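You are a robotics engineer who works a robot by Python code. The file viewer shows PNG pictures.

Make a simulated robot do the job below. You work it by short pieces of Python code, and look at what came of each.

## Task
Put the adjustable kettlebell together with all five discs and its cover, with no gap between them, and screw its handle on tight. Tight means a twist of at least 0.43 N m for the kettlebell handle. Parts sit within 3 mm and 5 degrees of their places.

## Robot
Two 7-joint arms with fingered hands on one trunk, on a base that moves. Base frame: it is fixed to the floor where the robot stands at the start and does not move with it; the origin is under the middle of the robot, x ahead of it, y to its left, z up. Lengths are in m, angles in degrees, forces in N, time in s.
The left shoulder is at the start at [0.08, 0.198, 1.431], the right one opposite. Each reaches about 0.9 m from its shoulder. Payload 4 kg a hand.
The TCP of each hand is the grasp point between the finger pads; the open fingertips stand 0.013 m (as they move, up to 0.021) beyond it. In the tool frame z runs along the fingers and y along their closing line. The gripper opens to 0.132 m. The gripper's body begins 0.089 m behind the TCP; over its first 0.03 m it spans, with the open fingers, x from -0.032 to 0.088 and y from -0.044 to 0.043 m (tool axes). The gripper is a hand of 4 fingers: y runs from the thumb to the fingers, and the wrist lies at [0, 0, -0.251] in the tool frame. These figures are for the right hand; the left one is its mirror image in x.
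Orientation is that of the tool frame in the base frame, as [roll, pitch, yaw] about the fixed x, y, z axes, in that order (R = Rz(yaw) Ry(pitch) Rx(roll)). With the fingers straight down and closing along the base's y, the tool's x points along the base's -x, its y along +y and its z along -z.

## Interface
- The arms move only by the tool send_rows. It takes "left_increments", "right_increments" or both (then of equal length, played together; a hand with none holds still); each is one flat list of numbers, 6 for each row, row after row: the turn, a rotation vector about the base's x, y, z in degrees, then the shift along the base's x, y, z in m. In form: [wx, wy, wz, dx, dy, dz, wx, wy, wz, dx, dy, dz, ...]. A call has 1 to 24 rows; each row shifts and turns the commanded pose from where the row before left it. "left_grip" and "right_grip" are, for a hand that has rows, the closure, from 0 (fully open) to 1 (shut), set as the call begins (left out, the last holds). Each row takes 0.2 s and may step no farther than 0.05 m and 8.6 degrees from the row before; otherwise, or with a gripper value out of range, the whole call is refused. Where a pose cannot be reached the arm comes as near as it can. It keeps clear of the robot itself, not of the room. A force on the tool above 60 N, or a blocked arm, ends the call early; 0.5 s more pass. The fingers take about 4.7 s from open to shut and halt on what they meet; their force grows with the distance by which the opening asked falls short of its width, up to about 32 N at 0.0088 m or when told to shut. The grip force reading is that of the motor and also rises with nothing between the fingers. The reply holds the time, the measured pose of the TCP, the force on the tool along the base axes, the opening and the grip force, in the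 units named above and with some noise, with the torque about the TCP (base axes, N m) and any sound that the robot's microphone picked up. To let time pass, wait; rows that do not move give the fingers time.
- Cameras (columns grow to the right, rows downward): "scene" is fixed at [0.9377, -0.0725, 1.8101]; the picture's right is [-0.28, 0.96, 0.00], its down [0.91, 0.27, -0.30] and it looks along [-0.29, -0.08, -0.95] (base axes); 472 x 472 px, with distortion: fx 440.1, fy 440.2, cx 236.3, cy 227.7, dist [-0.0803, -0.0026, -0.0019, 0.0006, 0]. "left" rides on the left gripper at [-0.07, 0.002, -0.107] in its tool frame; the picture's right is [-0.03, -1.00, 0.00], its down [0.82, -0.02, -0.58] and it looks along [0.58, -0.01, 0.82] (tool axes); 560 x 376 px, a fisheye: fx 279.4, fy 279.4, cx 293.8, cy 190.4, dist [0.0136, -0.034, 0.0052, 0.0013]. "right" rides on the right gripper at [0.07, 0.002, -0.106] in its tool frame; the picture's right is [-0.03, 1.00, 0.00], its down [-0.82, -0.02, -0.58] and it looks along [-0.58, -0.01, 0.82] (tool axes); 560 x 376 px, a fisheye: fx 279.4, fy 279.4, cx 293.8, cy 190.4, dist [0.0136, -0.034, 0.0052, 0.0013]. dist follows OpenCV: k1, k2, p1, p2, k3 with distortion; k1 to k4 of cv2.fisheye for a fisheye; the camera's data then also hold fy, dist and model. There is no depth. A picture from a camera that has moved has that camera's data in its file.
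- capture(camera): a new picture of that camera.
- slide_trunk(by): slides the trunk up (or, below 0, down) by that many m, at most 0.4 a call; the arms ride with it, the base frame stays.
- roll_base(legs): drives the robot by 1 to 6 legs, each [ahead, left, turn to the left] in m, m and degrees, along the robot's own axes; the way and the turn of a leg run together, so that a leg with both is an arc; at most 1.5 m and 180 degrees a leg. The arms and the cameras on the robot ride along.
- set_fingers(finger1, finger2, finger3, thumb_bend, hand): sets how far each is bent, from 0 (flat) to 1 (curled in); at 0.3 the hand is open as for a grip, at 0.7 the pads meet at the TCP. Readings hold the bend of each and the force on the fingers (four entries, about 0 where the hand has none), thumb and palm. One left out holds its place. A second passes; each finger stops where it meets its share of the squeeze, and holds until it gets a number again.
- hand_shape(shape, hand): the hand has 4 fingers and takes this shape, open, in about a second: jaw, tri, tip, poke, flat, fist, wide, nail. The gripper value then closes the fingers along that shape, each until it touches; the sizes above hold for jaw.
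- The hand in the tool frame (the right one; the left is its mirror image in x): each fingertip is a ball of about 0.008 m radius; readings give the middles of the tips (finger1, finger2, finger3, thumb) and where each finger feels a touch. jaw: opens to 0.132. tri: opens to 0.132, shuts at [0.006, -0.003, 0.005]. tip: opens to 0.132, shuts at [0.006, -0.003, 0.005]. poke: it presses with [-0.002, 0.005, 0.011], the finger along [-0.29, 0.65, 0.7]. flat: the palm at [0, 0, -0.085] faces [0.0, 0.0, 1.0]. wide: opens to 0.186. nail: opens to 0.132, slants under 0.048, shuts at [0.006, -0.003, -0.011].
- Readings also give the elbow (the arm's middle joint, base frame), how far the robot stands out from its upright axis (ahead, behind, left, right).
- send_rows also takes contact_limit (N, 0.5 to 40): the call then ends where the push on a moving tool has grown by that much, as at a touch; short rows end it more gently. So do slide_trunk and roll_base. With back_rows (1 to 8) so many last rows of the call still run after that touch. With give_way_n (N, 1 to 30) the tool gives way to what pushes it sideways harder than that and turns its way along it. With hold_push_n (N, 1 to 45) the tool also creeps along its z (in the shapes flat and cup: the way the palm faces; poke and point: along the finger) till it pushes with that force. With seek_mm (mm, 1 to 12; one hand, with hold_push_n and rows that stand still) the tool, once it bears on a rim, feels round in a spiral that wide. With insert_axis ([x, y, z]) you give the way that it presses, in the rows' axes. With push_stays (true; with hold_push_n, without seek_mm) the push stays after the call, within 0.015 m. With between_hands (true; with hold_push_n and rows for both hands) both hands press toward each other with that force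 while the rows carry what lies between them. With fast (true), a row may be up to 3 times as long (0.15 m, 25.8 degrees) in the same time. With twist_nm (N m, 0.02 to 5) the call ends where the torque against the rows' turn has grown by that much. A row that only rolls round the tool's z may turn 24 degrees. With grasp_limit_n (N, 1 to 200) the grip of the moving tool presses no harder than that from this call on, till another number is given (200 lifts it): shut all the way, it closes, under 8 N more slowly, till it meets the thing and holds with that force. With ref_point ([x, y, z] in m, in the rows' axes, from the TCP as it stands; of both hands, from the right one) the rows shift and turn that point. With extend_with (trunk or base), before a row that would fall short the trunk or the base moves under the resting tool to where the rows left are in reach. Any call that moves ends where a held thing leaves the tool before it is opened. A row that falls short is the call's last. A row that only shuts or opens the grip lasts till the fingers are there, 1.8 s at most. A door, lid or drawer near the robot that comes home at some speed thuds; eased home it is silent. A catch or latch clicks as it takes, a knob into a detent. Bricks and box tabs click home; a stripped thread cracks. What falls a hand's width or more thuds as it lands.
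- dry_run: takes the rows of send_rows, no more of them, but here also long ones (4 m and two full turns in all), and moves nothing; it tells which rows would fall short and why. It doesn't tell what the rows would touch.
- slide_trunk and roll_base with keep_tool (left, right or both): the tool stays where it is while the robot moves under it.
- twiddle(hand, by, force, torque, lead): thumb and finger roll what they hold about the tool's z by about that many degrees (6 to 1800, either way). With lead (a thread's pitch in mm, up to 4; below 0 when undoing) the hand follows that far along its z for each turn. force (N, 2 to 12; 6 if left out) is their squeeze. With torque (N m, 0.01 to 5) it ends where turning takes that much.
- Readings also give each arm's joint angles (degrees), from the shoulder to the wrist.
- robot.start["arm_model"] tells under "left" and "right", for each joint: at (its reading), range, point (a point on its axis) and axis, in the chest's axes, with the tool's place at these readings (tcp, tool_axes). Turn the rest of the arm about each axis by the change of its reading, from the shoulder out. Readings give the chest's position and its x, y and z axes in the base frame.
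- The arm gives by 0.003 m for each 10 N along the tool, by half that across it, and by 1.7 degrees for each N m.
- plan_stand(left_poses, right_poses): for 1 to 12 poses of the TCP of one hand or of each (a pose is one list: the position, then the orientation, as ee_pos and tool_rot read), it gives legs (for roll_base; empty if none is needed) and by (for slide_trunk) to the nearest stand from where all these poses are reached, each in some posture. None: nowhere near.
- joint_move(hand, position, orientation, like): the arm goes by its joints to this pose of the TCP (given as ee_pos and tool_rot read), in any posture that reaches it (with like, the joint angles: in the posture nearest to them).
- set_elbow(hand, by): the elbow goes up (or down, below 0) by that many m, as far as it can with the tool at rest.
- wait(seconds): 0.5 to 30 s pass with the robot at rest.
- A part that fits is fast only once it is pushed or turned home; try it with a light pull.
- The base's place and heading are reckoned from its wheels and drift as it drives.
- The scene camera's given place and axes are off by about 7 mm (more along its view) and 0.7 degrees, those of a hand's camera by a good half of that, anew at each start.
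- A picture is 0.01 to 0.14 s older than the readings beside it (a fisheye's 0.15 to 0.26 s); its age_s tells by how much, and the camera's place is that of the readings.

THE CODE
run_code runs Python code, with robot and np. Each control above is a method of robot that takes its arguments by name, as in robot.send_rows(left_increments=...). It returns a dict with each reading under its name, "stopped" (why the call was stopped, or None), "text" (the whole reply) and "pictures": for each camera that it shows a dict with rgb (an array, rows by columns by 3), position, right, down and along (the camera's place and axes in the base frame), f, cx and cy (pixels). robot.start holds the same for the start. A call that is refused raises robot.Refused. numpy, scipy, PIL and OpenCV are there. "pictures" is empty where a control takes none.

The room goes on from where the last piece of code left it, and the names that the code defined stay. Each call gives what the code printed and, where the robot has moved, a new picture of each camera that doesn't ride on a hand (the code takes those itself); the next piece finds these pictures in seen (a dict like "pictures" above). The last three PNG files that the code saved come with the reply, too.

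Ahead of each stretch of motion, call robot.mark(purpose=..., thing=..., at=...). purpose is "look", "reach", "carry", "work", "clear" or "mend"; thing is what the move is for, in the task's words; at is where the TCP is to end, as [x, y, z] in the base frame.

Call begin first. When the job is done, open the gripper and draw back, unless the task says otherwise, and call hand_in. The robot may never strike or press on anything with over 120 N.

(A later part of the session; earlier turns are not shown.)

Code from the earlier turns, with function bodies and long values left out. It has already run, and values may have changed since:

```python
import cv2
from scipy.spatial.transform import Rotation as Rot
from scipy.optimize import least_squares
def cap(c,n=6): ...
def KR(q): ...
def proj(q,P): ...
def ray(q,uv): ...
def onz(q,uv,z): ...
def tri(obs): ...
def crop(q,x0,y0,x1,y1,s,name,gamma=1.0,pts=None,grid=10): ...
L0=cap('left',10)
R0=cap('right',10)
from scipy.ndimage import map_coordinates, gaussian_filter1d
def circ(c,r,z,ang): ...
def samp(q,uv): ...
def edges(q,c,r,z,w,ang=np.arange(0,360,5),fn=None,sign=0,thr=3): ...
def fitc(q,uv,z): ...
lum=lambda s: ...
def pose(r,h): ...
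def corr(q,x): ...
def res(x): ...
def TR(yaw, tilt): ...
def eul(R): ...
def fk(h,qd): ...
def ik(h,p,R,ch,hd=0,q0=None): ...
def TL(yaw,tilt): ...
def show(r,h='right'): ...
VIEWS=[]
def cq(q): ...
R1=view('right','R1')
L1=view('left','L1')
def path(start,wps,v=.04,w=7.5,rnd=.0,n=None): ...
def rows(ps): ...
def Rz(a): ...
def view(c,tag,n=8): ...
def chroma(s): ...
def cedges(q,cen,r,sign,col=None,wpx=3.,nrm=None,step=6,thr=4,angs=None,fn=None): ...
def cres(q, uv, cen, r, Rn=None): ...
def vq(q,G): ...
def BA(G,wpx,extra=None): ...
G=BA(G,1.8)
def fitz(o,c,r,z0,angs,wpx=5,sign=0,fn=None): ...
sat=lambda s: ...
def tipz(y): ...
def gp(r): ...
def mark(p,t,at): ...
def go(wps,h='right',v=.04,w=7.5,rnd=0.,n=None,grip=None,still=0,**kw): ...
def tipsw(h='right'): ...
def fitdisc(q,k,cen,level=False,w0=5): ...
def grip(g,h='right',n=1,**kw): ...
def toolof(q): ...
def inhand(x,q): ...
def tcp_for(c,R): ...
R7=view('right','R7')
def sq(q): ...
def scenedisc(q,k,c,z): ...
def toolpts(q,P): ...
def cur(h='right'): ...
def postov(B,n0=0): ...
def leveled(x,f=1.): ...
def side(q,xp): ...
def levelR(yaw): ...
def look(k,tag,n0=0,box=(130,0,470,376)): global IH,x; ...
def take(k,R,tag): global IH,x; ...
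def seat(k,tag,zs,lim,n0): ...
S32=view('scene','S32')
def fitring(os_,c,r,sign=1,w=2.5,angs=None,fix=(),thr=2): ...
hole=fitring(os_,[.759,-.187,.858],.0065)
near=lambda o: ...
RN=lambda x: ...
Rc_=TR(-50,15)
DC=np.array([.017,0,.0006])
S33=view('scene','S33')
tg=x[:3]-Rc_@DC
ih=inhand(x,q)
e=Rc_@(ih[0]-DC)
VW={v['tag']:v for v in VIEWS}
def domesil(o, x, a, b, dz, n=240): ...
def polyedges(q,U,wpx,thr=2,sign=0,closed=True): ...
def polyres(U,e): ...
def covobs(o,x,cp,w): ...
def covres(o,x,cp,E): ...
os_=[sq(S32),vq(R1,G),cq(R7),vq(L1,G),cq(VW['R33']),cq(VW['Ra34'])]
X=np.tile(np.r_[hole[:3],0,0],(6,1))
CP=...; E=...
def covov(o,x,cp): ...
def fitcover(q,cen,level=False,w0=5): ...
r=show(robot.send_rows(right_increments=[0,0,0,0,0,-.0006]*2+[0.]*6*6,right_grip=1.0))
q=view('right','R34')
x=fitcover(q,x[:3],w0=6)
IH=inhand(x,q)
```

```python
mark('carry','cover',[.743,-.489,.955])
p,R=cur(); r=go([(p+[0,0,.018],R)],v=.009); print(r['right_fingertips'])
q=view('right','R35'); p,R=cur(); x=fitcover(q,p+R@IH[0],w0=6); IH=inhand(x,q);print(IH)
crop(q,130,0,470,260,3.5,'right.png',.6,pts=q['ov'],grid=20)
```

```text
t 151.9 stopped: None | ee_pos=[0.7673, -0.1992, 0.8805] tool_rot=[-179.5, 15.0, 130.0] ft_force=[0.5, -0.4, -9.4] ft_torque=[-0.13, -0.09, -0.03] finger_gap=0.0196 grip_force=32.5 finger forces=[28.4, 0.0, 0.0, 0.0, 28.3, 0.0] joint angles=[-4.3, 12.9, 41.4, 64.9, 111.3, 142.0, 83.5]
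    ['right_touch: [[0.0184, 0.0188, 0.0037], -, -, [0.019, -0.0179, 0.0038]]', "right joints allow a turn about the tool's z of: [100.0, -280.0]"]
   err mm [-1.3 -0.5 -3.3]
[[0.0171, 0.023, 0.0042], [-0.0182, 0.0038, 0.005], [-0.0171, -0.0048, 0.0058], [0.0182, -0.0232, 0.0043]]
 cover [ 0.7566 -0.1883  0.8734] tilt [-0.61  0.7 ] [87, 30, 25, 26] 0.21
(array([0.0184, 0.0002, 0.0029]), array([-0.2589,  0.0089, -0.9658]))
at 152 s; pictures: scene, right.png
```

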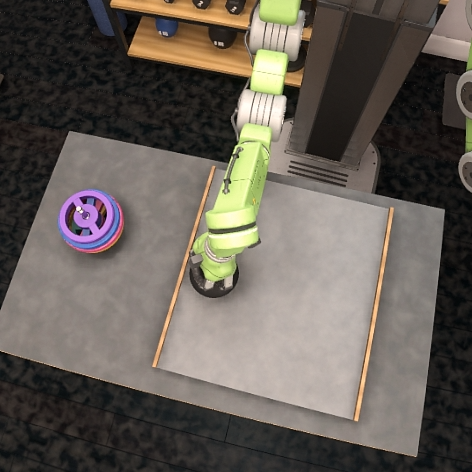

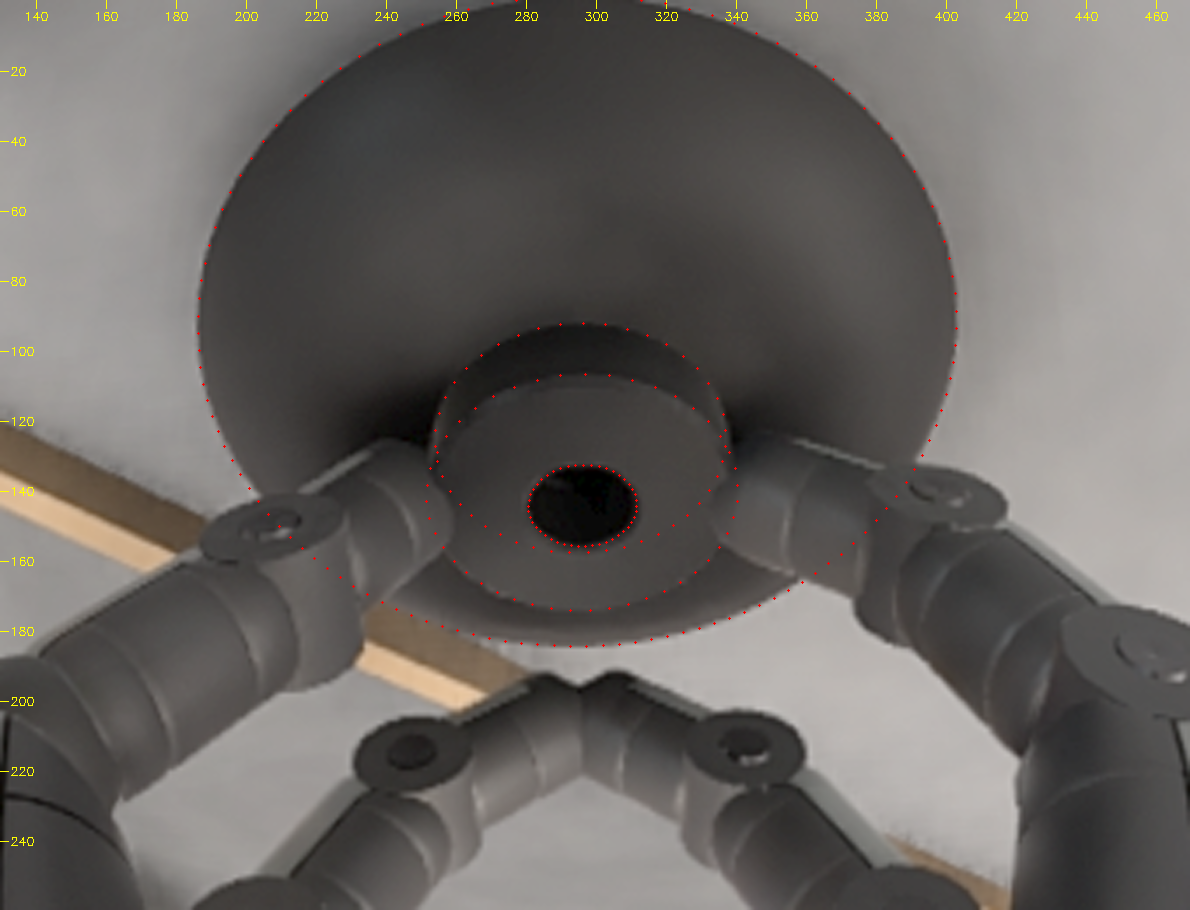

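```python
def levelR(yaw,tilt):
    R=TR(yaw,tilt); n=R@IH[1]; ax=np.cross(n,[0,0,1]); return Rot.from_rotvec(ax).as_matrix()@R
Rp=levelR(-45,15); BH=np.array([.7278,-.483])
wps=[(tcp_for([.768,-.215,.955],levelR(-49,15)),levelR(-49,15)),(tcp_for([.756,-.32,1.016],Rp),Rp),(tcp_for([.733,-.45,1.014],Rp),Rp),(tcp_for([*BH,1.002],Rp),Rp)]
ps=path(cur(),wps,v=.025,rnd=.025);print(len(ps)); t=robot.dry_run(right_increments=rows(ps))['text'];print(t)
assert t.startswith('every row')
r=go(wps,v=.025,rnd=.025)
q=view('right','R36');S36=view('scene','S36'); p,R=cur(); x=fitcover(q,p+R@IH[0],w0=6); IH=inhand(x,q);print(IH)
A=np.arange(0,360,4)
stk=np.r_[circ(BH,.060,.917,A),circ(BH,.068,.901,A),circ(BH,.046,.919,A)]
crop(q,130,0,470,260,3.5,'right.png',.6,pts=np.r_[q['ov'],proj(cq(q),stk)],grid=20)
crop(S36,30,150,150,270,9,'s.png',.6,pts=covov(sq(S36),x,CP))
```

```text
19
every row is in reach
right fingertips at the last pose, as now bent (base frame): [[0.745, -0.465, 1.001], [0.757, -0.503, 1.009], [0.75, -0.509, 1.009], [0.713, -0.497, 1.0]]
t 156.4 stopped: None | ee_pos=[0.7424, -0.4918, 1.0093] tool_rot=[179.2, 15.0, 134.7] ft_force=[-1.2, -0.1, -10.0] ft_torque=[-0.11, -0.08, 0.05] finger_gap=0.0196 grip_force=32.4 finger forces=[28.4, 0.0, 0.0, 0.0, 28.5, 0.0] joint angles=[30.7, 25.5, 59.8, 39.6, 121.4, 141.9, 47.8]
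    ['right_touch: [[0.0179, 0.0189, 0.0038], -, -, [0.0189, -0.018, 0.0043]]', "right joints allow a turn about the tool's z of: [140.0, -230.0]"]
   err mm [ 2.7  3.4 -0.3]
 cover [ 0.729  -0.4805  1.0016] tilt [-0.3  -0.44] [79, 30, 26, 14] 0.23
(array([0.0184, 0.0001, 0.0029]), array([-0.248 ,  0.0111, -0.9687]))
at 156 s; pictures: scene, right.png, s.png
```

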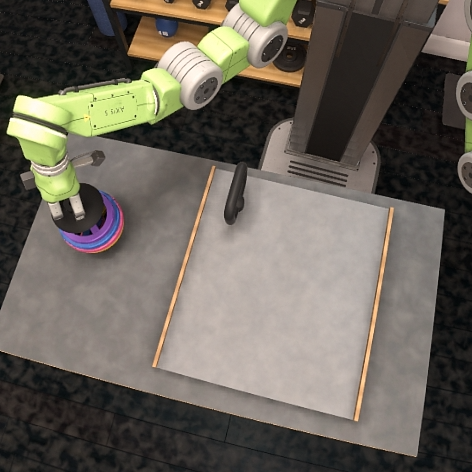

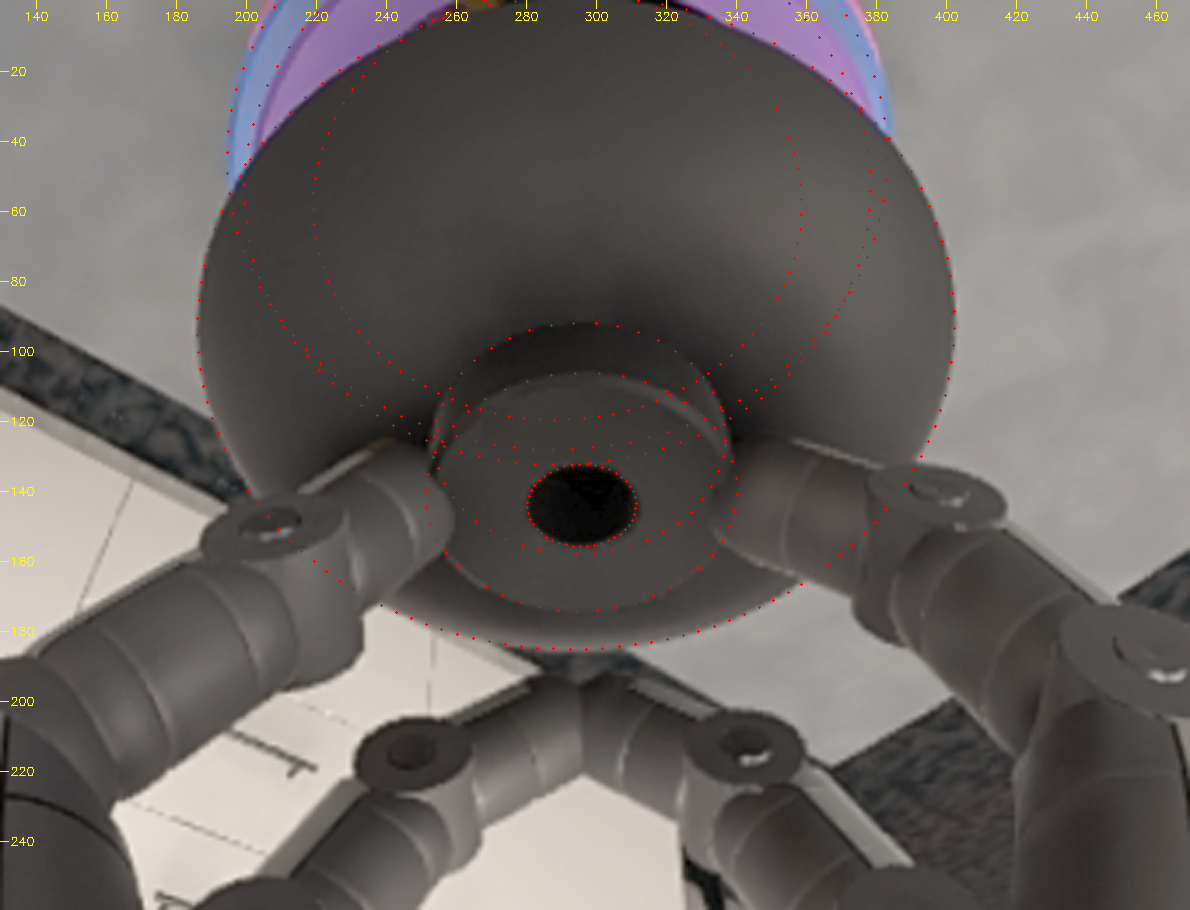

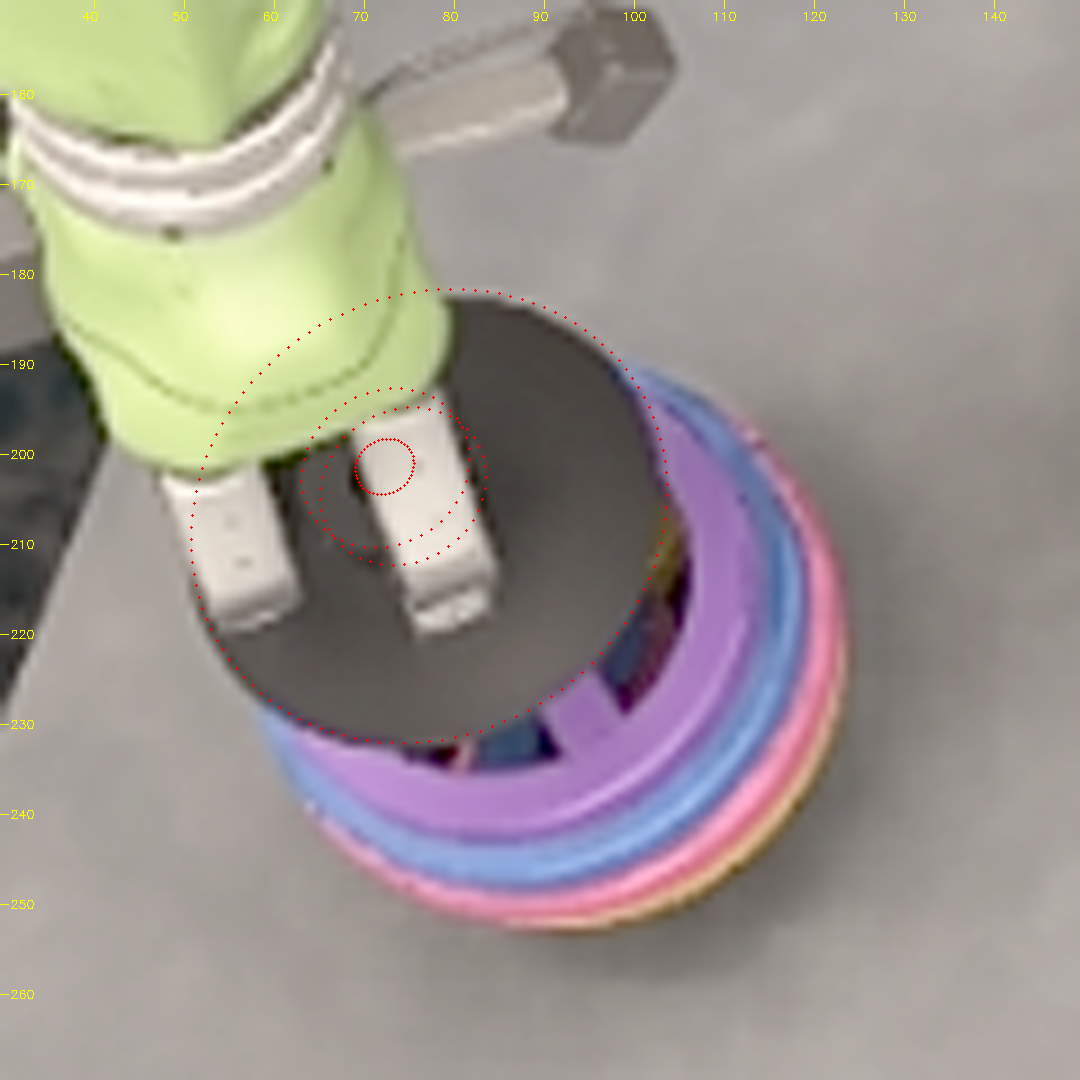

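```python
o=sq(S36); U=domesil(o,x,*CP[:3],n=120); e=polyedges(o,U,2,thr=4,sign=1); e=e[(e[:,0]>81)|(e[:,1]>221)]
for dz in(-.002,0,.002):
    s=least_squares(lambda y:polyres(domesil(o,np.r_[y[:2],x[2]+dz,x[3:]],y[2],*CP[1:3],n=480),e),[*x[:2],CP[0]],loss='cauchy',f_scale=.3,x_scale=.001); print('scene cover',dz,s.x,np.median(abs(s.fun)))
print('post top in scene',[onz(sq(S33),(78.2,208.1),z)[0] for z in(.960,.9625)])
im=S33['f32'].mean(2)[204:212,74:83]; print(np.round(im).astype(int))
o=cq(q); gr=lambda s:s[:,2]-s[:,0]; pu=lambda s:s[:,0]-s[:,1]
a0=135
eb=cedges(o,np.r_[BH,.901],.068,-1,None,3,angs=np.arange(0,360,1.5),thr=4,fn=gr); eb=eb[eb[:,1]<np.where(eb[:,0]<290,48,33)]
ep=cedges(o,np.r_[BH,.917],.060,-1,None,3,angs=np.arange(0,360,1.5),thr=4,fn=pu); ep=ep[ep[:,1]<np.where(ep[:,0]<290,38,28)]
print(len(eb),len(ep))
s=least_squares(lambda y:np.r_[cres(o,eb,np.r_[y[:2],.901+y[2]],.068),cres(o,ep,np.r_[y[:2],.917+y[2]],.060),y[2]/.001],[*BH,0],loss='soft_l1',f_scale=.3,x_scale=.001);print('hand stack',s.x,np.median(abs(s.fun)))
print('cover bottom',x[:3]-RN(x)[:,2]*.03)
```

```text
scene cover -0.002 [ 0.7302 -0.4817  0.0548] 0.08569218300884815
scene cover 0 [ 0.7307 -0.4807  0.0547] 0.08580412161399048
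scene cover 0.002 [ 0.7312 -0.4797  0.0546] 0.08591688675497695
post top in scene [array([ 0.7287, -0.4836,  0.96  ]), array([ 0.7293, -0.4824,  0.9625])]
[[121 196 189 186 185 186 187 189 183]
 [ 40 162 191 182 183 181 176 174 163]
 [ 36  81 172 207 232 215 152 169 185]
 [ 37  39 170 250 250 252 223 116 174]
 [ 44  41 221 250 244 248 246  71 139]
 [ 58  34 213 251 247 249 201  84 124]
 [ 56  89 178 233 225 192 121 217 161]
 [ 42 161 179 136  77 188 250 255 242]]
34 17
hand stack [ 0.7278 -0.4818  0.0024] 0.22377382989208403
cover bottom [ 0.7292 -0.4806  0.9716]
at 156 s; pictures: none, as the robot has not moved
```

```python
p,R=cur(); d=np.array([-.0014,-.0012,0])
r=go([(p+d+[0,0,-.003],R),(p+d+[0,0,-.056],R)],v=.004,contact_limit=12)
q=view('right','R37');S37=view('scene','S37'); p,R=cur(); x=fitcover(q,p+R@IH[0],w0=6); IH=inhand(x,q);print(IH)
crop(q,130,0,470,260,3.5,'right.png',.6,pts=np.r_[q['ov'],proj(cq(q),stk)],grid=20)
crop(S37,30,150,150,270,9,'s.png',.6)
```

```text
t 160.1 stopped: None | ee_pos=[0.7383, -0.493, 0.9562] tool_rot=[179.2, 15.1, 134.7] ft_force=[3.4, -1.2, -1.2] ft_torque=[-0.06, -0.01, -0.03] finger_gap=0.0196 grip_force=32.6 finger forces=[30.7, 0.0, 0.1, 0.1, 30.4, 0.0] joint angles=[31.0, 21.4, 53.6, 46.2, 126.8, 134.7, 53.0]
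    ['right_touch: [[0.0186, 0.0196, 0.0046], -, -, [0.0185, -0.0175, 0.0053]]', "right joints allow a turn about the tool's z of: [130.0, -240.0]"]
   err mm [-1.2  0.9  3. ]
 cover [ 0.7266 -0.4824  0.9484] tilt [-0.23 -0.16] [92, 17, 23, 15] 0.27
(array([0.0181, 0.0002, 0.0028]), array([-0.2572,  0.0141, -0.9663]))
at 160 s; pictures: scene, right.png, s.png
```

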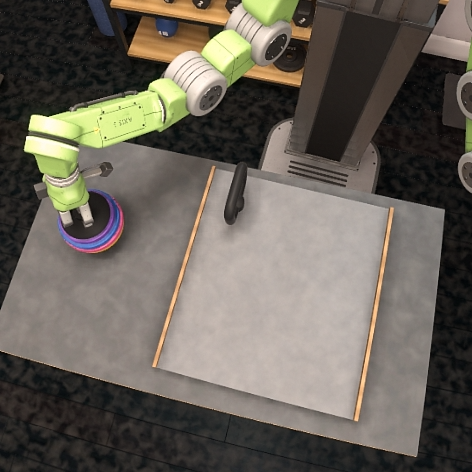

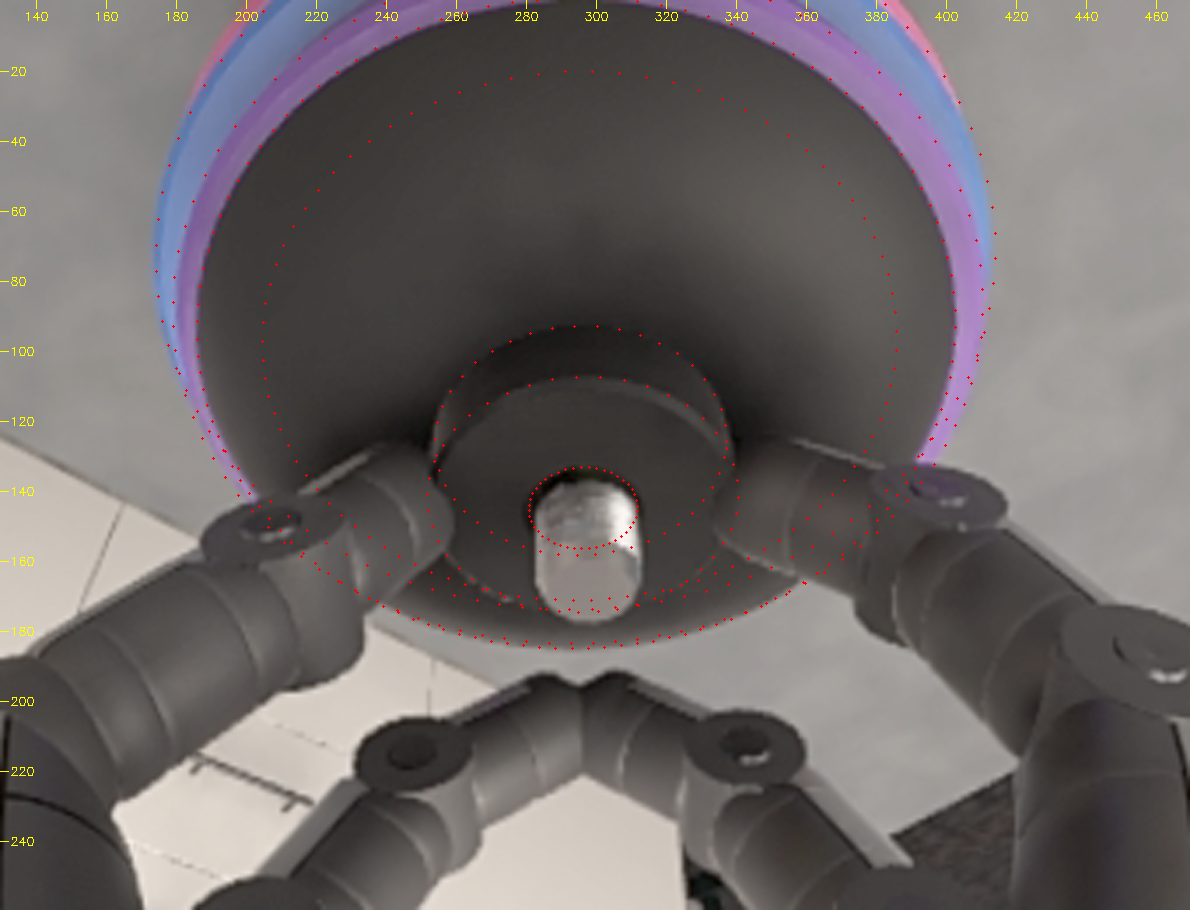

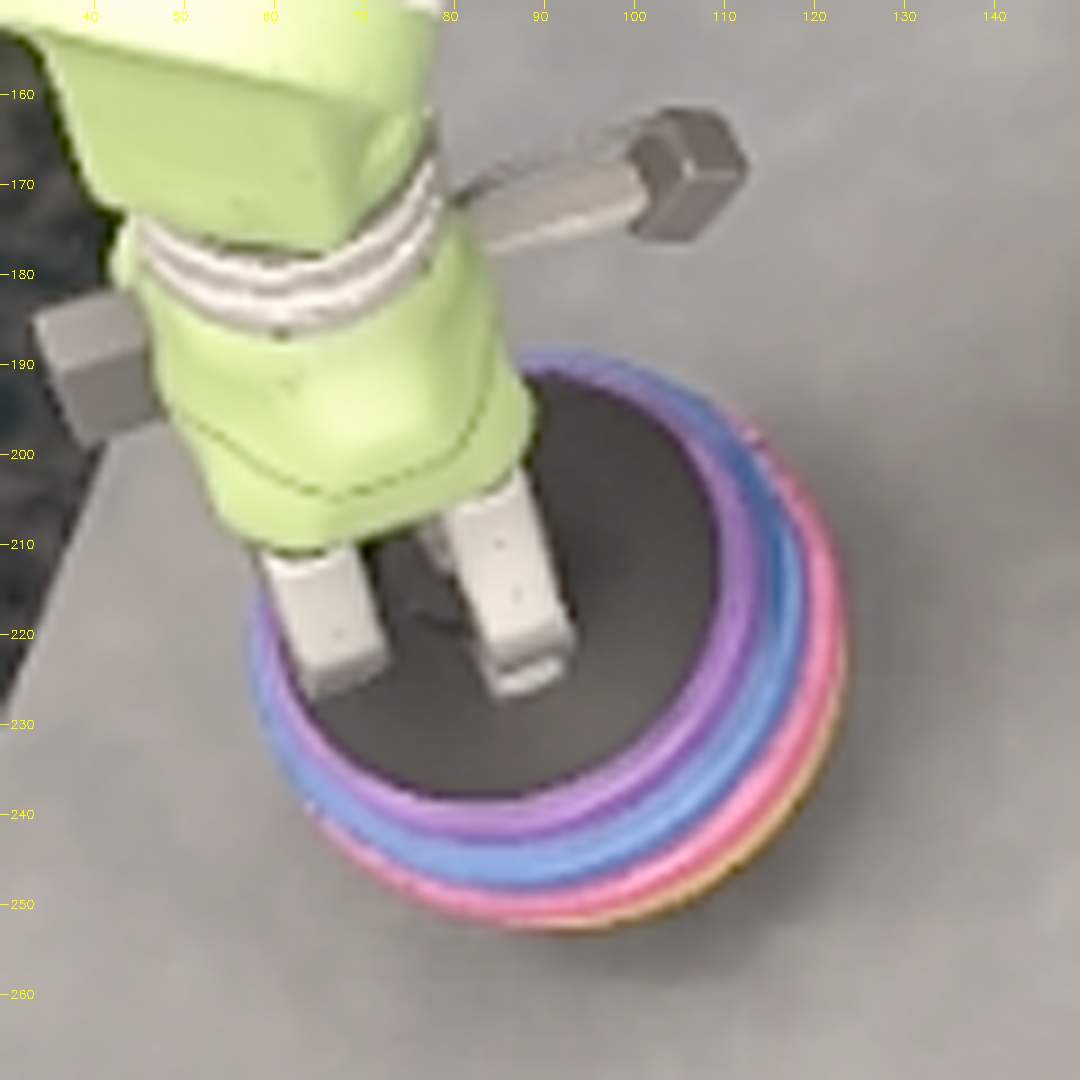

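```python
mark('clear','cover',cur()[0]+[0,0,.14])
r=grip(.56,n=2)
S38=view('scene','S38')
VW={v['tag']:v for v in VIEWS}
def cylsil(o,A,Bp,r,n=20):
    # the two outline lines of a cylinder, as pixel points with outward normals
    A=np.array(A,float);Bp=np.array(Bp,float);u=(Bp-A)/np.linalg.norm(Bp-A); e=o['position']-A; e=e-u*(e@u); d=np.linalg.norm(e); e/=d; w=np.cross(u,e); out=[]
    for sg in(1,-1):
        nn=e*r/d+sg*w*np.sqrt(1-(r/d)**2); P=A+np.linspace(0,1,n)[:,None]*(Bp-A)
        U=proj(o,P+nn*r); N=proj(o,P+nn*(r+.001))-U; out.append((U,N/np.linalg.norm(N,axis=1)[:,None]))
    return out
def ptedges(q,U,N,wpx,thr=4,sign=1):
    ts=np.arange(-wpx-2,wpx+2.01,.1); H,W=q['rgb'].shape[:2]; out=[]
    for a,b in zip(U,N):
        uv=a+ts[:,None]*b
        if uv.min()<0 or uv[:,0].max()>W-1 or uv[:,1].max()>H-1: continue
        s=samp(q,uv).mean(1)
        if s.min()<3: continue
        g=gaussian_filter1d(s,6,order=1,mode='nearest')*10; g=abs(g) if sign==0 else g*sign
        i=20+np.argmax(g[20:-20])
        if 20<i<len(g)-21 and g[i]>thr: out.append(uv[i])
    return np.array(out).reshape(-1,2)
def cyledges(o,A,Bp,r,w,n=20,**kw): return np.concatenate([ptedges(o,U,N,w,**kw) for U,N in cylsil(o,A,Bp,r,n)])
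def cylres(o,e,A,Bp,r):
    if not len(e): return np.zeros(0)
    A=np.array(A);u=(Bp-A)/np.linalg.norm(Bp-A); v=ray(o,e); n=np.cross(v,u); n/=np.linalg.norm(n,axis=1)[:,None]
    return (abs(n@(A-o['position']))-r)/np.linalg.norm((A+Bp)/2-o['position'])*o['f']
def hparts(h):
    c=np.r_[h[:2],0]; u=np.array([np.cos(np.radians(h[2])),np.sin(np.radians(h[2])),0]); Z=np.array([0,0,1.])
    return [(c+Z*h[3]-u*.04,c+Z*h[3]+u*.04,h[4]),(c+Z*.831,c+Z*.843,h[5]),(c+u*h[6]+Z*.875,c+u*h[7]+Z*.912,h[8]),(c-u*h[6]+Z*.875,c-u*h[7]+Z*.912,h[8])]
HV=[sq(S38),vq(R0,G),vq(R1,G),vq(L0,G),vq(L1,G),cq(VW['R20'])]
H=np.array([.594,-.183,5,.934,.0125,.017,.052,.06,.011])
for w in(6,4,2.5,2):
    E=[[cyledges(o,*p_,w if i else 2.5) for p_ in hparts(H)] for i,o in enumerate(HV)]
    EB=[cedges(o,np.r_[H[:2],.8285],H[5],1,None,w if i else 2,angs=np.degrees(np.arctan2(*(o['position'][:2]-H[:2])[::-1]))+np.arange(-70,71,8),thr=5) for i,o in enumerate(HV)]
    s=least_squares(lambda h:np.concatenate([cylres(o,e,*p_) for o,Ee in zip(HV,E) for e,p_ in zip(Ee,hparts(h))]+[cres(o,e,np.r_[h[:2],.8285],h[5]) for o,e in zip(HV,EB) if len(e)]),H,loss='cauchy',f_scale=w/4,x_scale=[.001,.001,1]+[.001]*6); H=s.x; print(H,np.median(abs(s.fun)),len(s.fun))
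def hov(o,H): return np.concatenate([U for p_ in hparts(H) for U,N in cylsil(o,*p_)]+[proj(o,circ(H,H[5],.8285,np.arange(0,360,10)))])
crop(VW['R20'],0,30,130,320,4.5,'right.png',.5,pts=hov(HV[5],H))
crop(R1,310,50,400,220,7,'left.png',.5,pts=hov(HV[2],H))
crop(S38,205,150,265,235,13,'s.png',.5,pts=hov(HV[0],H))
ch=np.array(r['chest position'])
for dz in(.12,.19):
    for P,y in[([.594,-.183,.94],5),([.594,-.183,.99],5),([.63,-.26,1.05],40),([.68,-.38,1.09],100),([.728,-.483,1.085],150),([.728,-.483,1.06],150),([.728,-.483,1.06],-160)]:
        qq,e,el,d=ik('right',P,TR(y,0),ch+[0,0,dz],q0=np.r_[r['right_joint angles'][:6],10-y]); print(dz,P,y,qq.round(),round(e,2),round(d,3))
```

```text
t 163.5 stopped: None | ee_pos=[0.7388, -0.4936, 0.9557] tool_rot=[179.2, 14.8, 134.6] ft_force=[0.5, 0.9, 0.3] ft_torque=[0.01, 0.02, 0.05] finger_gap=0.0583 grip_force=0.0 finger forces=[0.1, 0.1, 0.1, 0.0, 0.0, 0.0] joint angles=[31.2, 22.1, 53.1, 45.6, 126.9, 134.8, 52.8]
    ['left_mean force: [-0.06, -0.18, 0.1]', 'right_mean force: [0.36, -0.03, -1.03]', "right joints allow a turn about the tool's z of: [130.0, -240.0]"]
[[0.0177, 0.0377, 0.0063], [-0.0182, 0.0368, 0.0051], [-0.0178, -0.0373, 0.0058], [0.0174, -0.037, 0.005]] [0.52, 0.52, 0.52, 0.52]
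[ 0.586  -0.1872  1.9335  0.9333  0.0113  0.0181  0.0527  0.0582  0.011 ] 0.6307108807707008 533
[ 0.5846 -0.1877  1.4103  0.9332  0.0113  0.0182  0.0539  0.0574  0.011 ] 0.3090710313989904 638
[ 0.5845 -0.1877  1.3987  0.9331  0.0113  0.0183  0.054   0.0577  0.0109] 0.26662461800057985 614
[ 0.5846 -0.1878  1.424   0.9331  0.0114  0.0183  0.0541  0.0577  0.0109] 0.25122095994954674 609
0.12 [0.594, -0.183, 0.94] 5 [ -0. -27.  64.  77. 116. 153.  21.] 0.0 0.386
0.12 [0.594, -0.183, 0.99] 5 [ -0. -33.  82.  68. 110. 159.  15.] 0.0 0.367
0.12 [0.63, -0.26, 1.05] 40 [ 11. -24.  93.  50. 108. 162. -33.] 6.79 0.39
0.12 [0.68, -0.38, 1.09] 100 [  24.    7.   87.   22.  113.  156. -101.] 0.0 0.475
0.12 [0.728, -0.483, 1.085] 150 [  32.   37.   51.   24.  121.  146. -151.] 0.0 0.566
0.12 [0.728, -0.483, 1.06] 150 [  32.   35.   48.   28.  123.  143. -148.] 0.0 0.568
0.12 [0.728, -0.483, 1.06] -160 [ 32.  35.  48.  28. 123. 143. 162.] 0.0 0.568
0.19 [0.594, -0.183, 0.94] 5 [ -0. -21.  47.  81. 129. 136.  34.] 0.0 0.421
0.19 [0.594, -0.183, 0.99] 5 [ -0. -25.  58.  80. 119. 149.  25.] 0.0 0.395
0.19 [0.63, -0.26, 1.05] 40 [ 11. -21.  75.  60. 115. 154. -26.] 0.0 0.411
0.19 [0.68, -0.38, 1.09] 100 [ 24.   3.  71.  39. 118. 151. -97.] 0.0 0.483
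0.19 [0.728, -0.483, 1.085] 150 [  32.   33.   42.   32.  128.  137. -143.] 0.0 0.574
0.19 [0.728, -0.483, 1.06] 150 [  32.   33.   38.   34.  131.  132. -140.] 0.0 0.578
0.19 [0.728, -0.483, 1.06] -160 [ 32.  33.  38.  34. 131. 132. 170.] 0.0 0.578
at 164 s; pictures: scene, right.png, left.png, s.png
```

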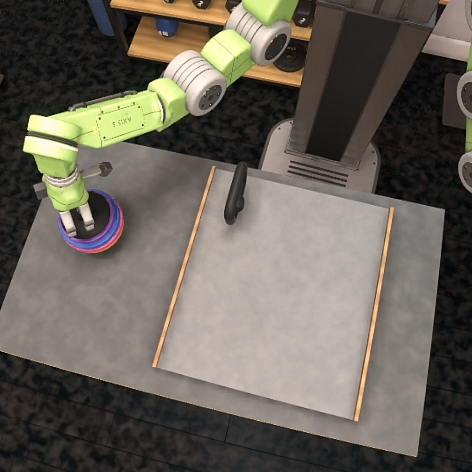

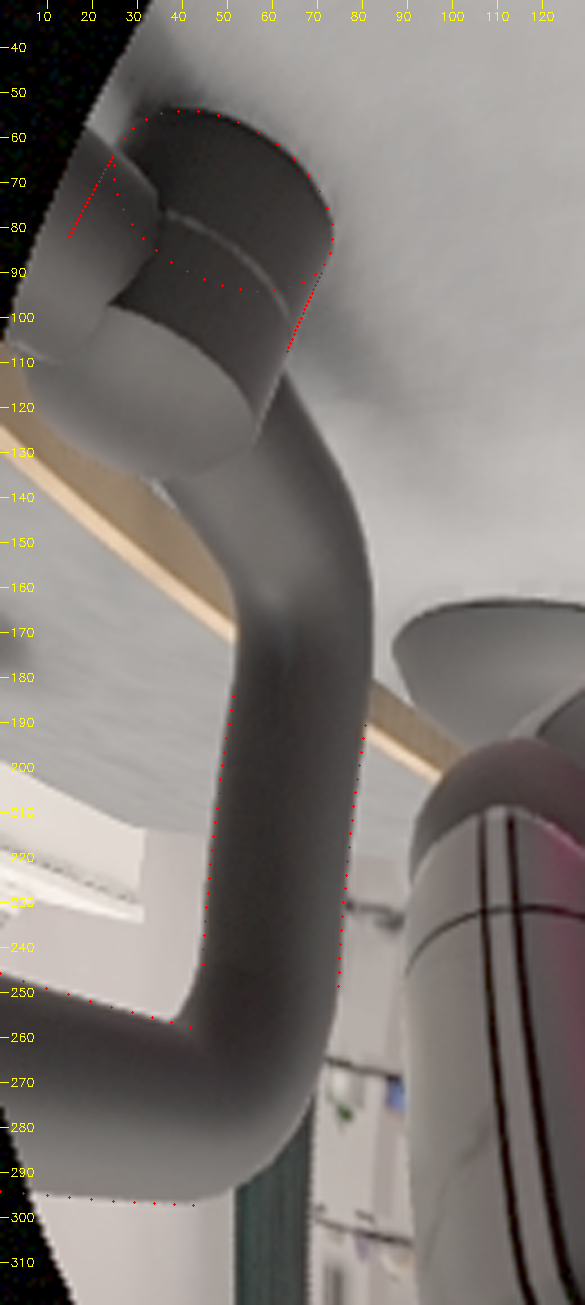

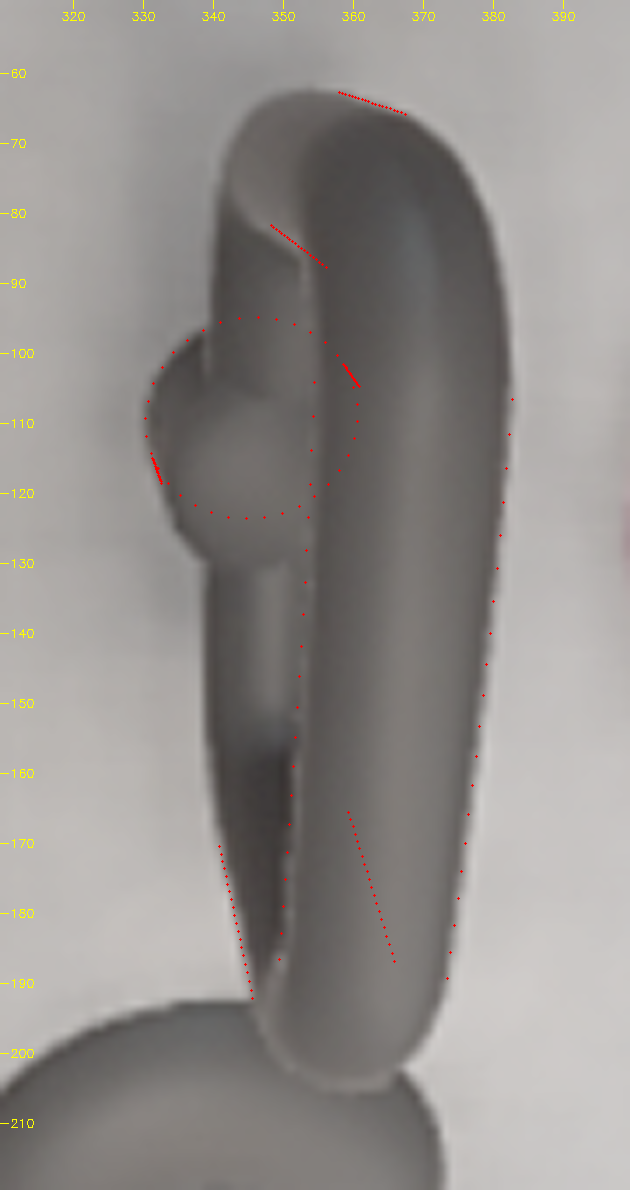

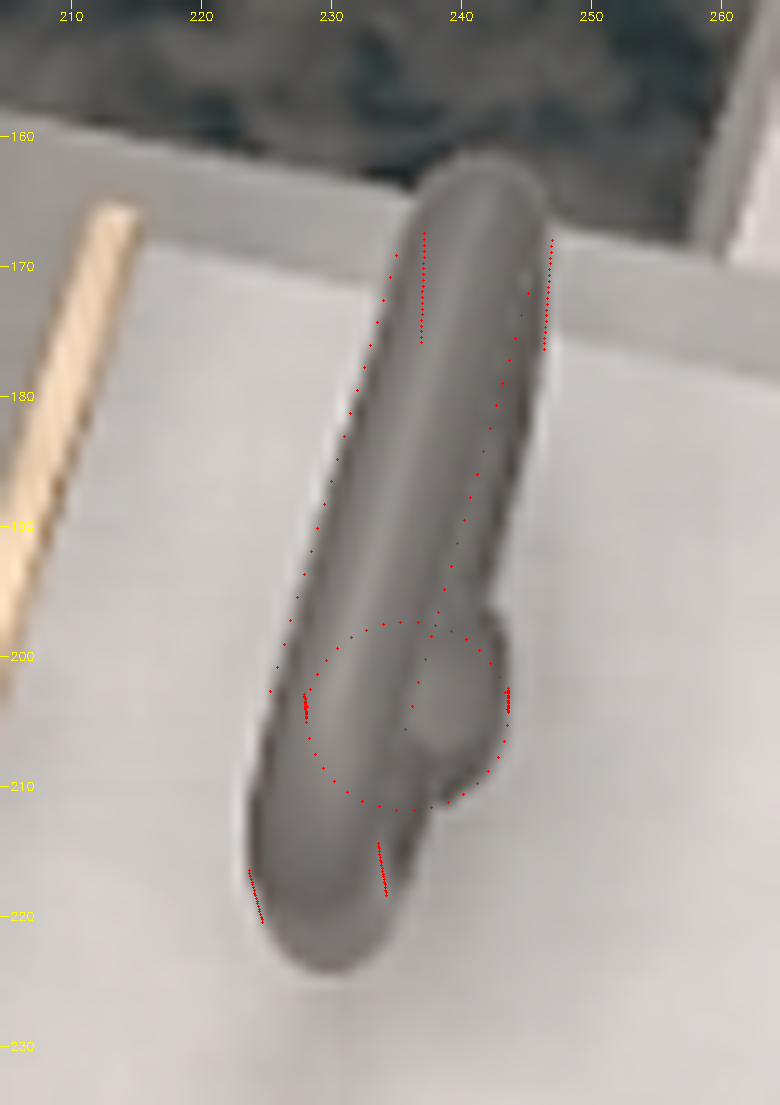

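```python
r=show(robot.slide_trunk(by=0.17))
q=view('right','R39');S39=view('scene','S39')
crop(q,130,0,470,200,3.5,'left.png',.6,grid=20)
Rh=TR(H[2],0); tg=np.r_[H[:2],H[3]+.004]
mark('reach','kettlebell handle',tg)
wps=[(tg+[.004,-.01,.08],Rh),(tg+[0,0,.035],Rh)]
ps=path(cur(),wps,v=.04,rnd=.03); t=robot.dry_run(right_increments=rows(ps+[(tg,Rh)]))['text'];print(t)
assert t.startswith('every row')
r=go(wps,v=.04,rnd=.03)
q=view('right','R40');S40=view('scene','S40')
crop(q,0,0,560,376,2.5,'right.png',.6,pts=hov(cq(q),H),grid=20)
crop(S40,30,150,150,270,9,'s.png',.6)
```

```text
t 166.1 stopped: None | ee_pos=[0.7384, -0.4937, 1.1252] tool_rot=[179.2, 14.8, 134.6] ft_force=[0.2, -0.4, 0.2] ft_torque=[0.0, 0.03, 0.02] finger_gap=0.0583 grip_force=0.0 finger forces=[0.0, 0.0, 0.0, 0.0, 0.0, 0.0] joint angles=[31.1, 22.0, 53.2, 45.7, 126.8, 134.9, 52.8]
every row is in reach
right fingertips at the last pose, as now bent (base frame): [[0.567, -0.15, 0.93], [0.603, -0.15, 0.931], [0.605, -0.224, 0.93], [0.569, -0.225, 0.931]]
t 169.5 stopped: None | ee_pos=[0.5868, -0.1878, 0.9707] tool_rot=[-180.0, 0.0, -178.5] ft_force=[1.0, 0.4, 0.5] ft_torque=[-0.02, 0.01, 0.01] finger_gap=0.0582 grip_force=0.0 finger forces=[0.0, 0.0, 0.1, 0.0, 0.0, 0.1] joint angles=[0.6, -33.0, 69.8, 72.7, 125.5, 140.8, 33.5]
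    ["right joints allow a turn about the tool's z of: [150.0, -210.0]"]
   err mm [ 2.2 -0.  -1.4]
code55:10: RuntimeWarning: invalid value encountered in sqrt
  nn=e*r/d+sg*w*np.sqrt(1-(r/d)**2); P=A+np.linspace(0,1,n)[:,None]*(Bp-A)
Traceback (most recent call last):
  File "code56", line 12, in <module>
    crop(q,0,0,560,376,2.5,'right.png',.6,pts=hov(cq(q),H),grid=20)
    ~~~~^^^^^^^^^^^^^^^^^^^^^^^^^^^^^^^^^^^^^^^^^^^^^^^^^^^^^^^^^^^
  File "code2", line 57, in crop
    cv2.circle(im,(int((u-x0+.5)*s),int((v-y0+.5)*s)),1,(255,0,0),-1)
                   ~~~^^^^^^^^^^^^^
ValueError: cannot convert float NaN to integer
at 170 s; pictures: scene, left.png
```

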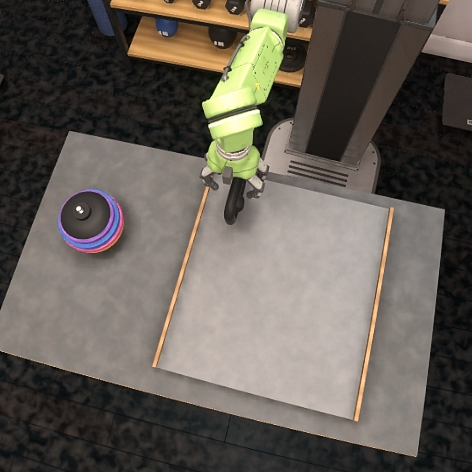

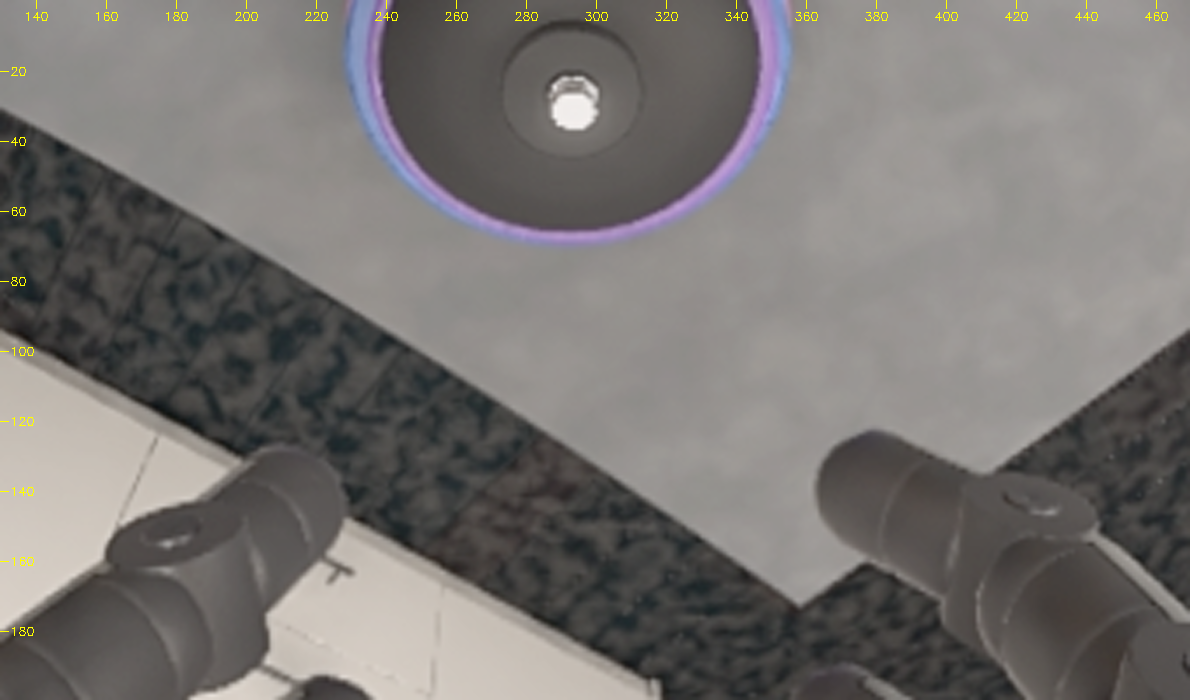

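```python
HS=np.array([.0111,.0183,.105,.0597,.0528,.034,.026,.016,.016,.036])
def cline(hs):
    rt,rh,zb,st,sb,zc,z0,k1,k2,hh=hs
    P=np.array([[0.012,z0],[sb,zc],[st,zb],[0,zb]]); t=np.linspace(0,1,14)[:,None]
    un=lambda v:v/np.linalg.norm(v)
    a1=P[1]+un(P[0]-P[1])*k1;b1=P[1]+un(P[2]-P[1])*k1;a2=P[2]+un(P[1]-P[2])*k2;b2=P[2]+un(P[3]-P[2])*k2
    bez=lambda a,b,c:(1-t)**2*a+2*t*(1-t)*b+t**2*c
    ln=lambda a,b,n:a+np.linspace(0,1,n)[:,None]*(b-a)
    Cc=np.r_[ln(P[0],a1,16),bez(a1,P[1],b1),ln(b1,a2,22),bez(a2,P[2],b2),ln(b2,P[3],28)]
    Cc=np.r_[Cc,Cc*[-1,1]]; return np.c_[Cc[:,0],np.zeros(len(Cc)),Cc[:,1]-zb]
def HR(y): return Rot.from_rotvec(np.radians([y[3],y[4],0])).as_matrix()@Rz(y[5])
def hubpoly(o,y,hs):
    A=np.arange(0,360,6); P=np.r_[circ([0,0],hs[1],-hs[2]+.0004,A),circ([0,0],hs[1],-hs[2]+hs[9],A)]@HR(y).T+y[:3]
    U=proj(o,P); return U[cv2.convexHull(U.astype(np.float32),returnPoints=False).ravel()]
def hsd(o,e,y,hs=None):
    hs=HS if hs is None else hs
    Cc=cline(hs)@HR(y).T+y[:3]-o['position']; d=np.linalg.norm(Cc,axis=1); v=ray(o,e)
    a=(np.arccos(np.clip(v@(Cc/d[:,None]).T,-1,1))-np.arcsin(hs[0]/d)).min(1)*o['f']
    U=hubpoly(o,y,hs); t=np.roll(U,-1,0)-U; n=np.c_[t[:,1],-t[:,0]]; n/=np.linalg.norm(n,axis=1)[:,None]; n*=np.sign(((U-U.mean(0))*n).sum(1))[:,None]
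    b=((e[:,None]-U[None])*n[None]).sum(2).max(1)
    return np.minimum(a,b)
def hout(o,y,hs=None,step=1.5):
    hs=HS if hs is None else hs
    U=proj(o,cline(hs)@HR(y).T+y[:3]); m=.03/np.linalg.norm(y[:3]-o['position'])*o['f']+3
    lo=np.floor(U.min(0)-m);hi=np.ceil(U.max(0)+m); xs=np.arange(lo[0],hi[0],step);ys=np.arange(lo[1],hi[1],step); Xg,Yg=np.meshgrid(xs,ys); g=np.c_[Xg.ravel(),Yg.ravel()]
    d=hsd(o,g,y,hs); g=g[abs(d)<step/2]
    for i in range(2):
        d=hsd(o,g,y,hs); gr=np.c_[hsd(o,g+[.1,0],y,hs)-d,hsd(o,g+[0,.1],y,hs)-d]*10; g=g-gr*(d/np.maximum((gr**2).sum(1),.3))[:,None]
    return g,gr/np.linalg.norm(gr,axis=1)[:,None]
def hedges(o,y,w,hs=None,thr=5,step=1.5):
    U,N=hout(o,y,hs,step); return ptedges(o,U,N,w,thr=thr)
Y0=np.r_[H[:2],H[3],0,0,H[2]]
for w in(3,2):
    E=[hedges(o,Y0,w,step=2.) for o in HV]
    def f(z):
        y=np.r_[z[:2],.828+z[5],0,0,z[2]]; dd=z[13:].reshape(-1,3)
        r=np.concatenate([hsd(o,e,y+np.r_[d,0,0,0],z[3:13]) for o,e,d in zip(HV,E,dd)])
        return np.r_[np.sign(r)*np.sqrt(np.log1p((r/.5)**2))*.6,(dd/np.array([.0003,.0005,.0005,.0005,.0005,.001])[:,None]).ravel()]
    s=least_squares(f,np.r_[Y0[:2],Y0[5],HS,np.zeros(18)],x_scale=[.001,.001,1]+[.001]*28,max_nfev=12); HS=s.x[3:13]; Y0=np.r_[s.x[:2],.828+s.x[5],0,0,s.x[2]]; print(Y0,HS,np.median(abs(s.fun)))
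def fith(os_,y,free=(0,1,2,5),ws=(5,3,2),filt=None):
    y=np.array(y,float); free=list(free)
    for w in ws:
        E=[hedges(o,y,w if o['model']=='fisheye' else min(w,2.5),step=2. if o['model']=='fisheye' else 1.) for o in os_]
        if filt: E=[filt(o,e) for o,e in zip(os_,E)]
        def f(z):
            yy=y.copy(); yy[free]=z; return np.concatenate([hsd(o,e,yy) for o,e in zip(os_,E)])
        s=least_squares(f,y[free],loss='cauchy',f_scale=w/4,x_scale=np.array([.001]*3+[1]*3)[free]); y[free]=s.x
    print(' handle',y,'hub',y[:3]-HR(y)[:,2]*HS[2],[len(e) for e in E],np.median(abs(s.fun)).round(2)); return y
y=fith([cq(q)],Y0); p,R=toolof(q); print(p,eul(R),R.T@(y[:3]-p))
crop(q,150,0,450,260,4,'right.png',.6,pts=hout(cq(q),y,step=3)[0],grid=20)
crop(S40,30,150,150,270,9,'s.png',.6)
```

```text
[ 0.5846 -0.1879  0.9332  0.      0.      1.7575] [0.0113 0.0184 0.1052 0.0596 0.0518 0.0289 0.0209 0.0184 0.0274 0.0351] 0.18919780533384561
[ 0.5846 -0.1879  0.9333  0.      0.      1.7173] [0.0112 0.0183 0.1053 0.0598 0.0517 0.0278 0.0205 0.0193 0.0288 0.0351] 0.2081202143671432
 handle [ 0.5821 -0.1893  0.9347  0.      0.      1.5927] hub [ 0.5821 -0.1893  0.8294] [235] 0.1
[ 0.5859 -0.1891  0.9722] [np.float64(-179.96724804066963), np.float64(0.07212940668589062), np.float64(-178.61234337998619)] [ 0.0039 -0.0001  0.0375]
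at 170 s; pictures: right.png, s.png
```

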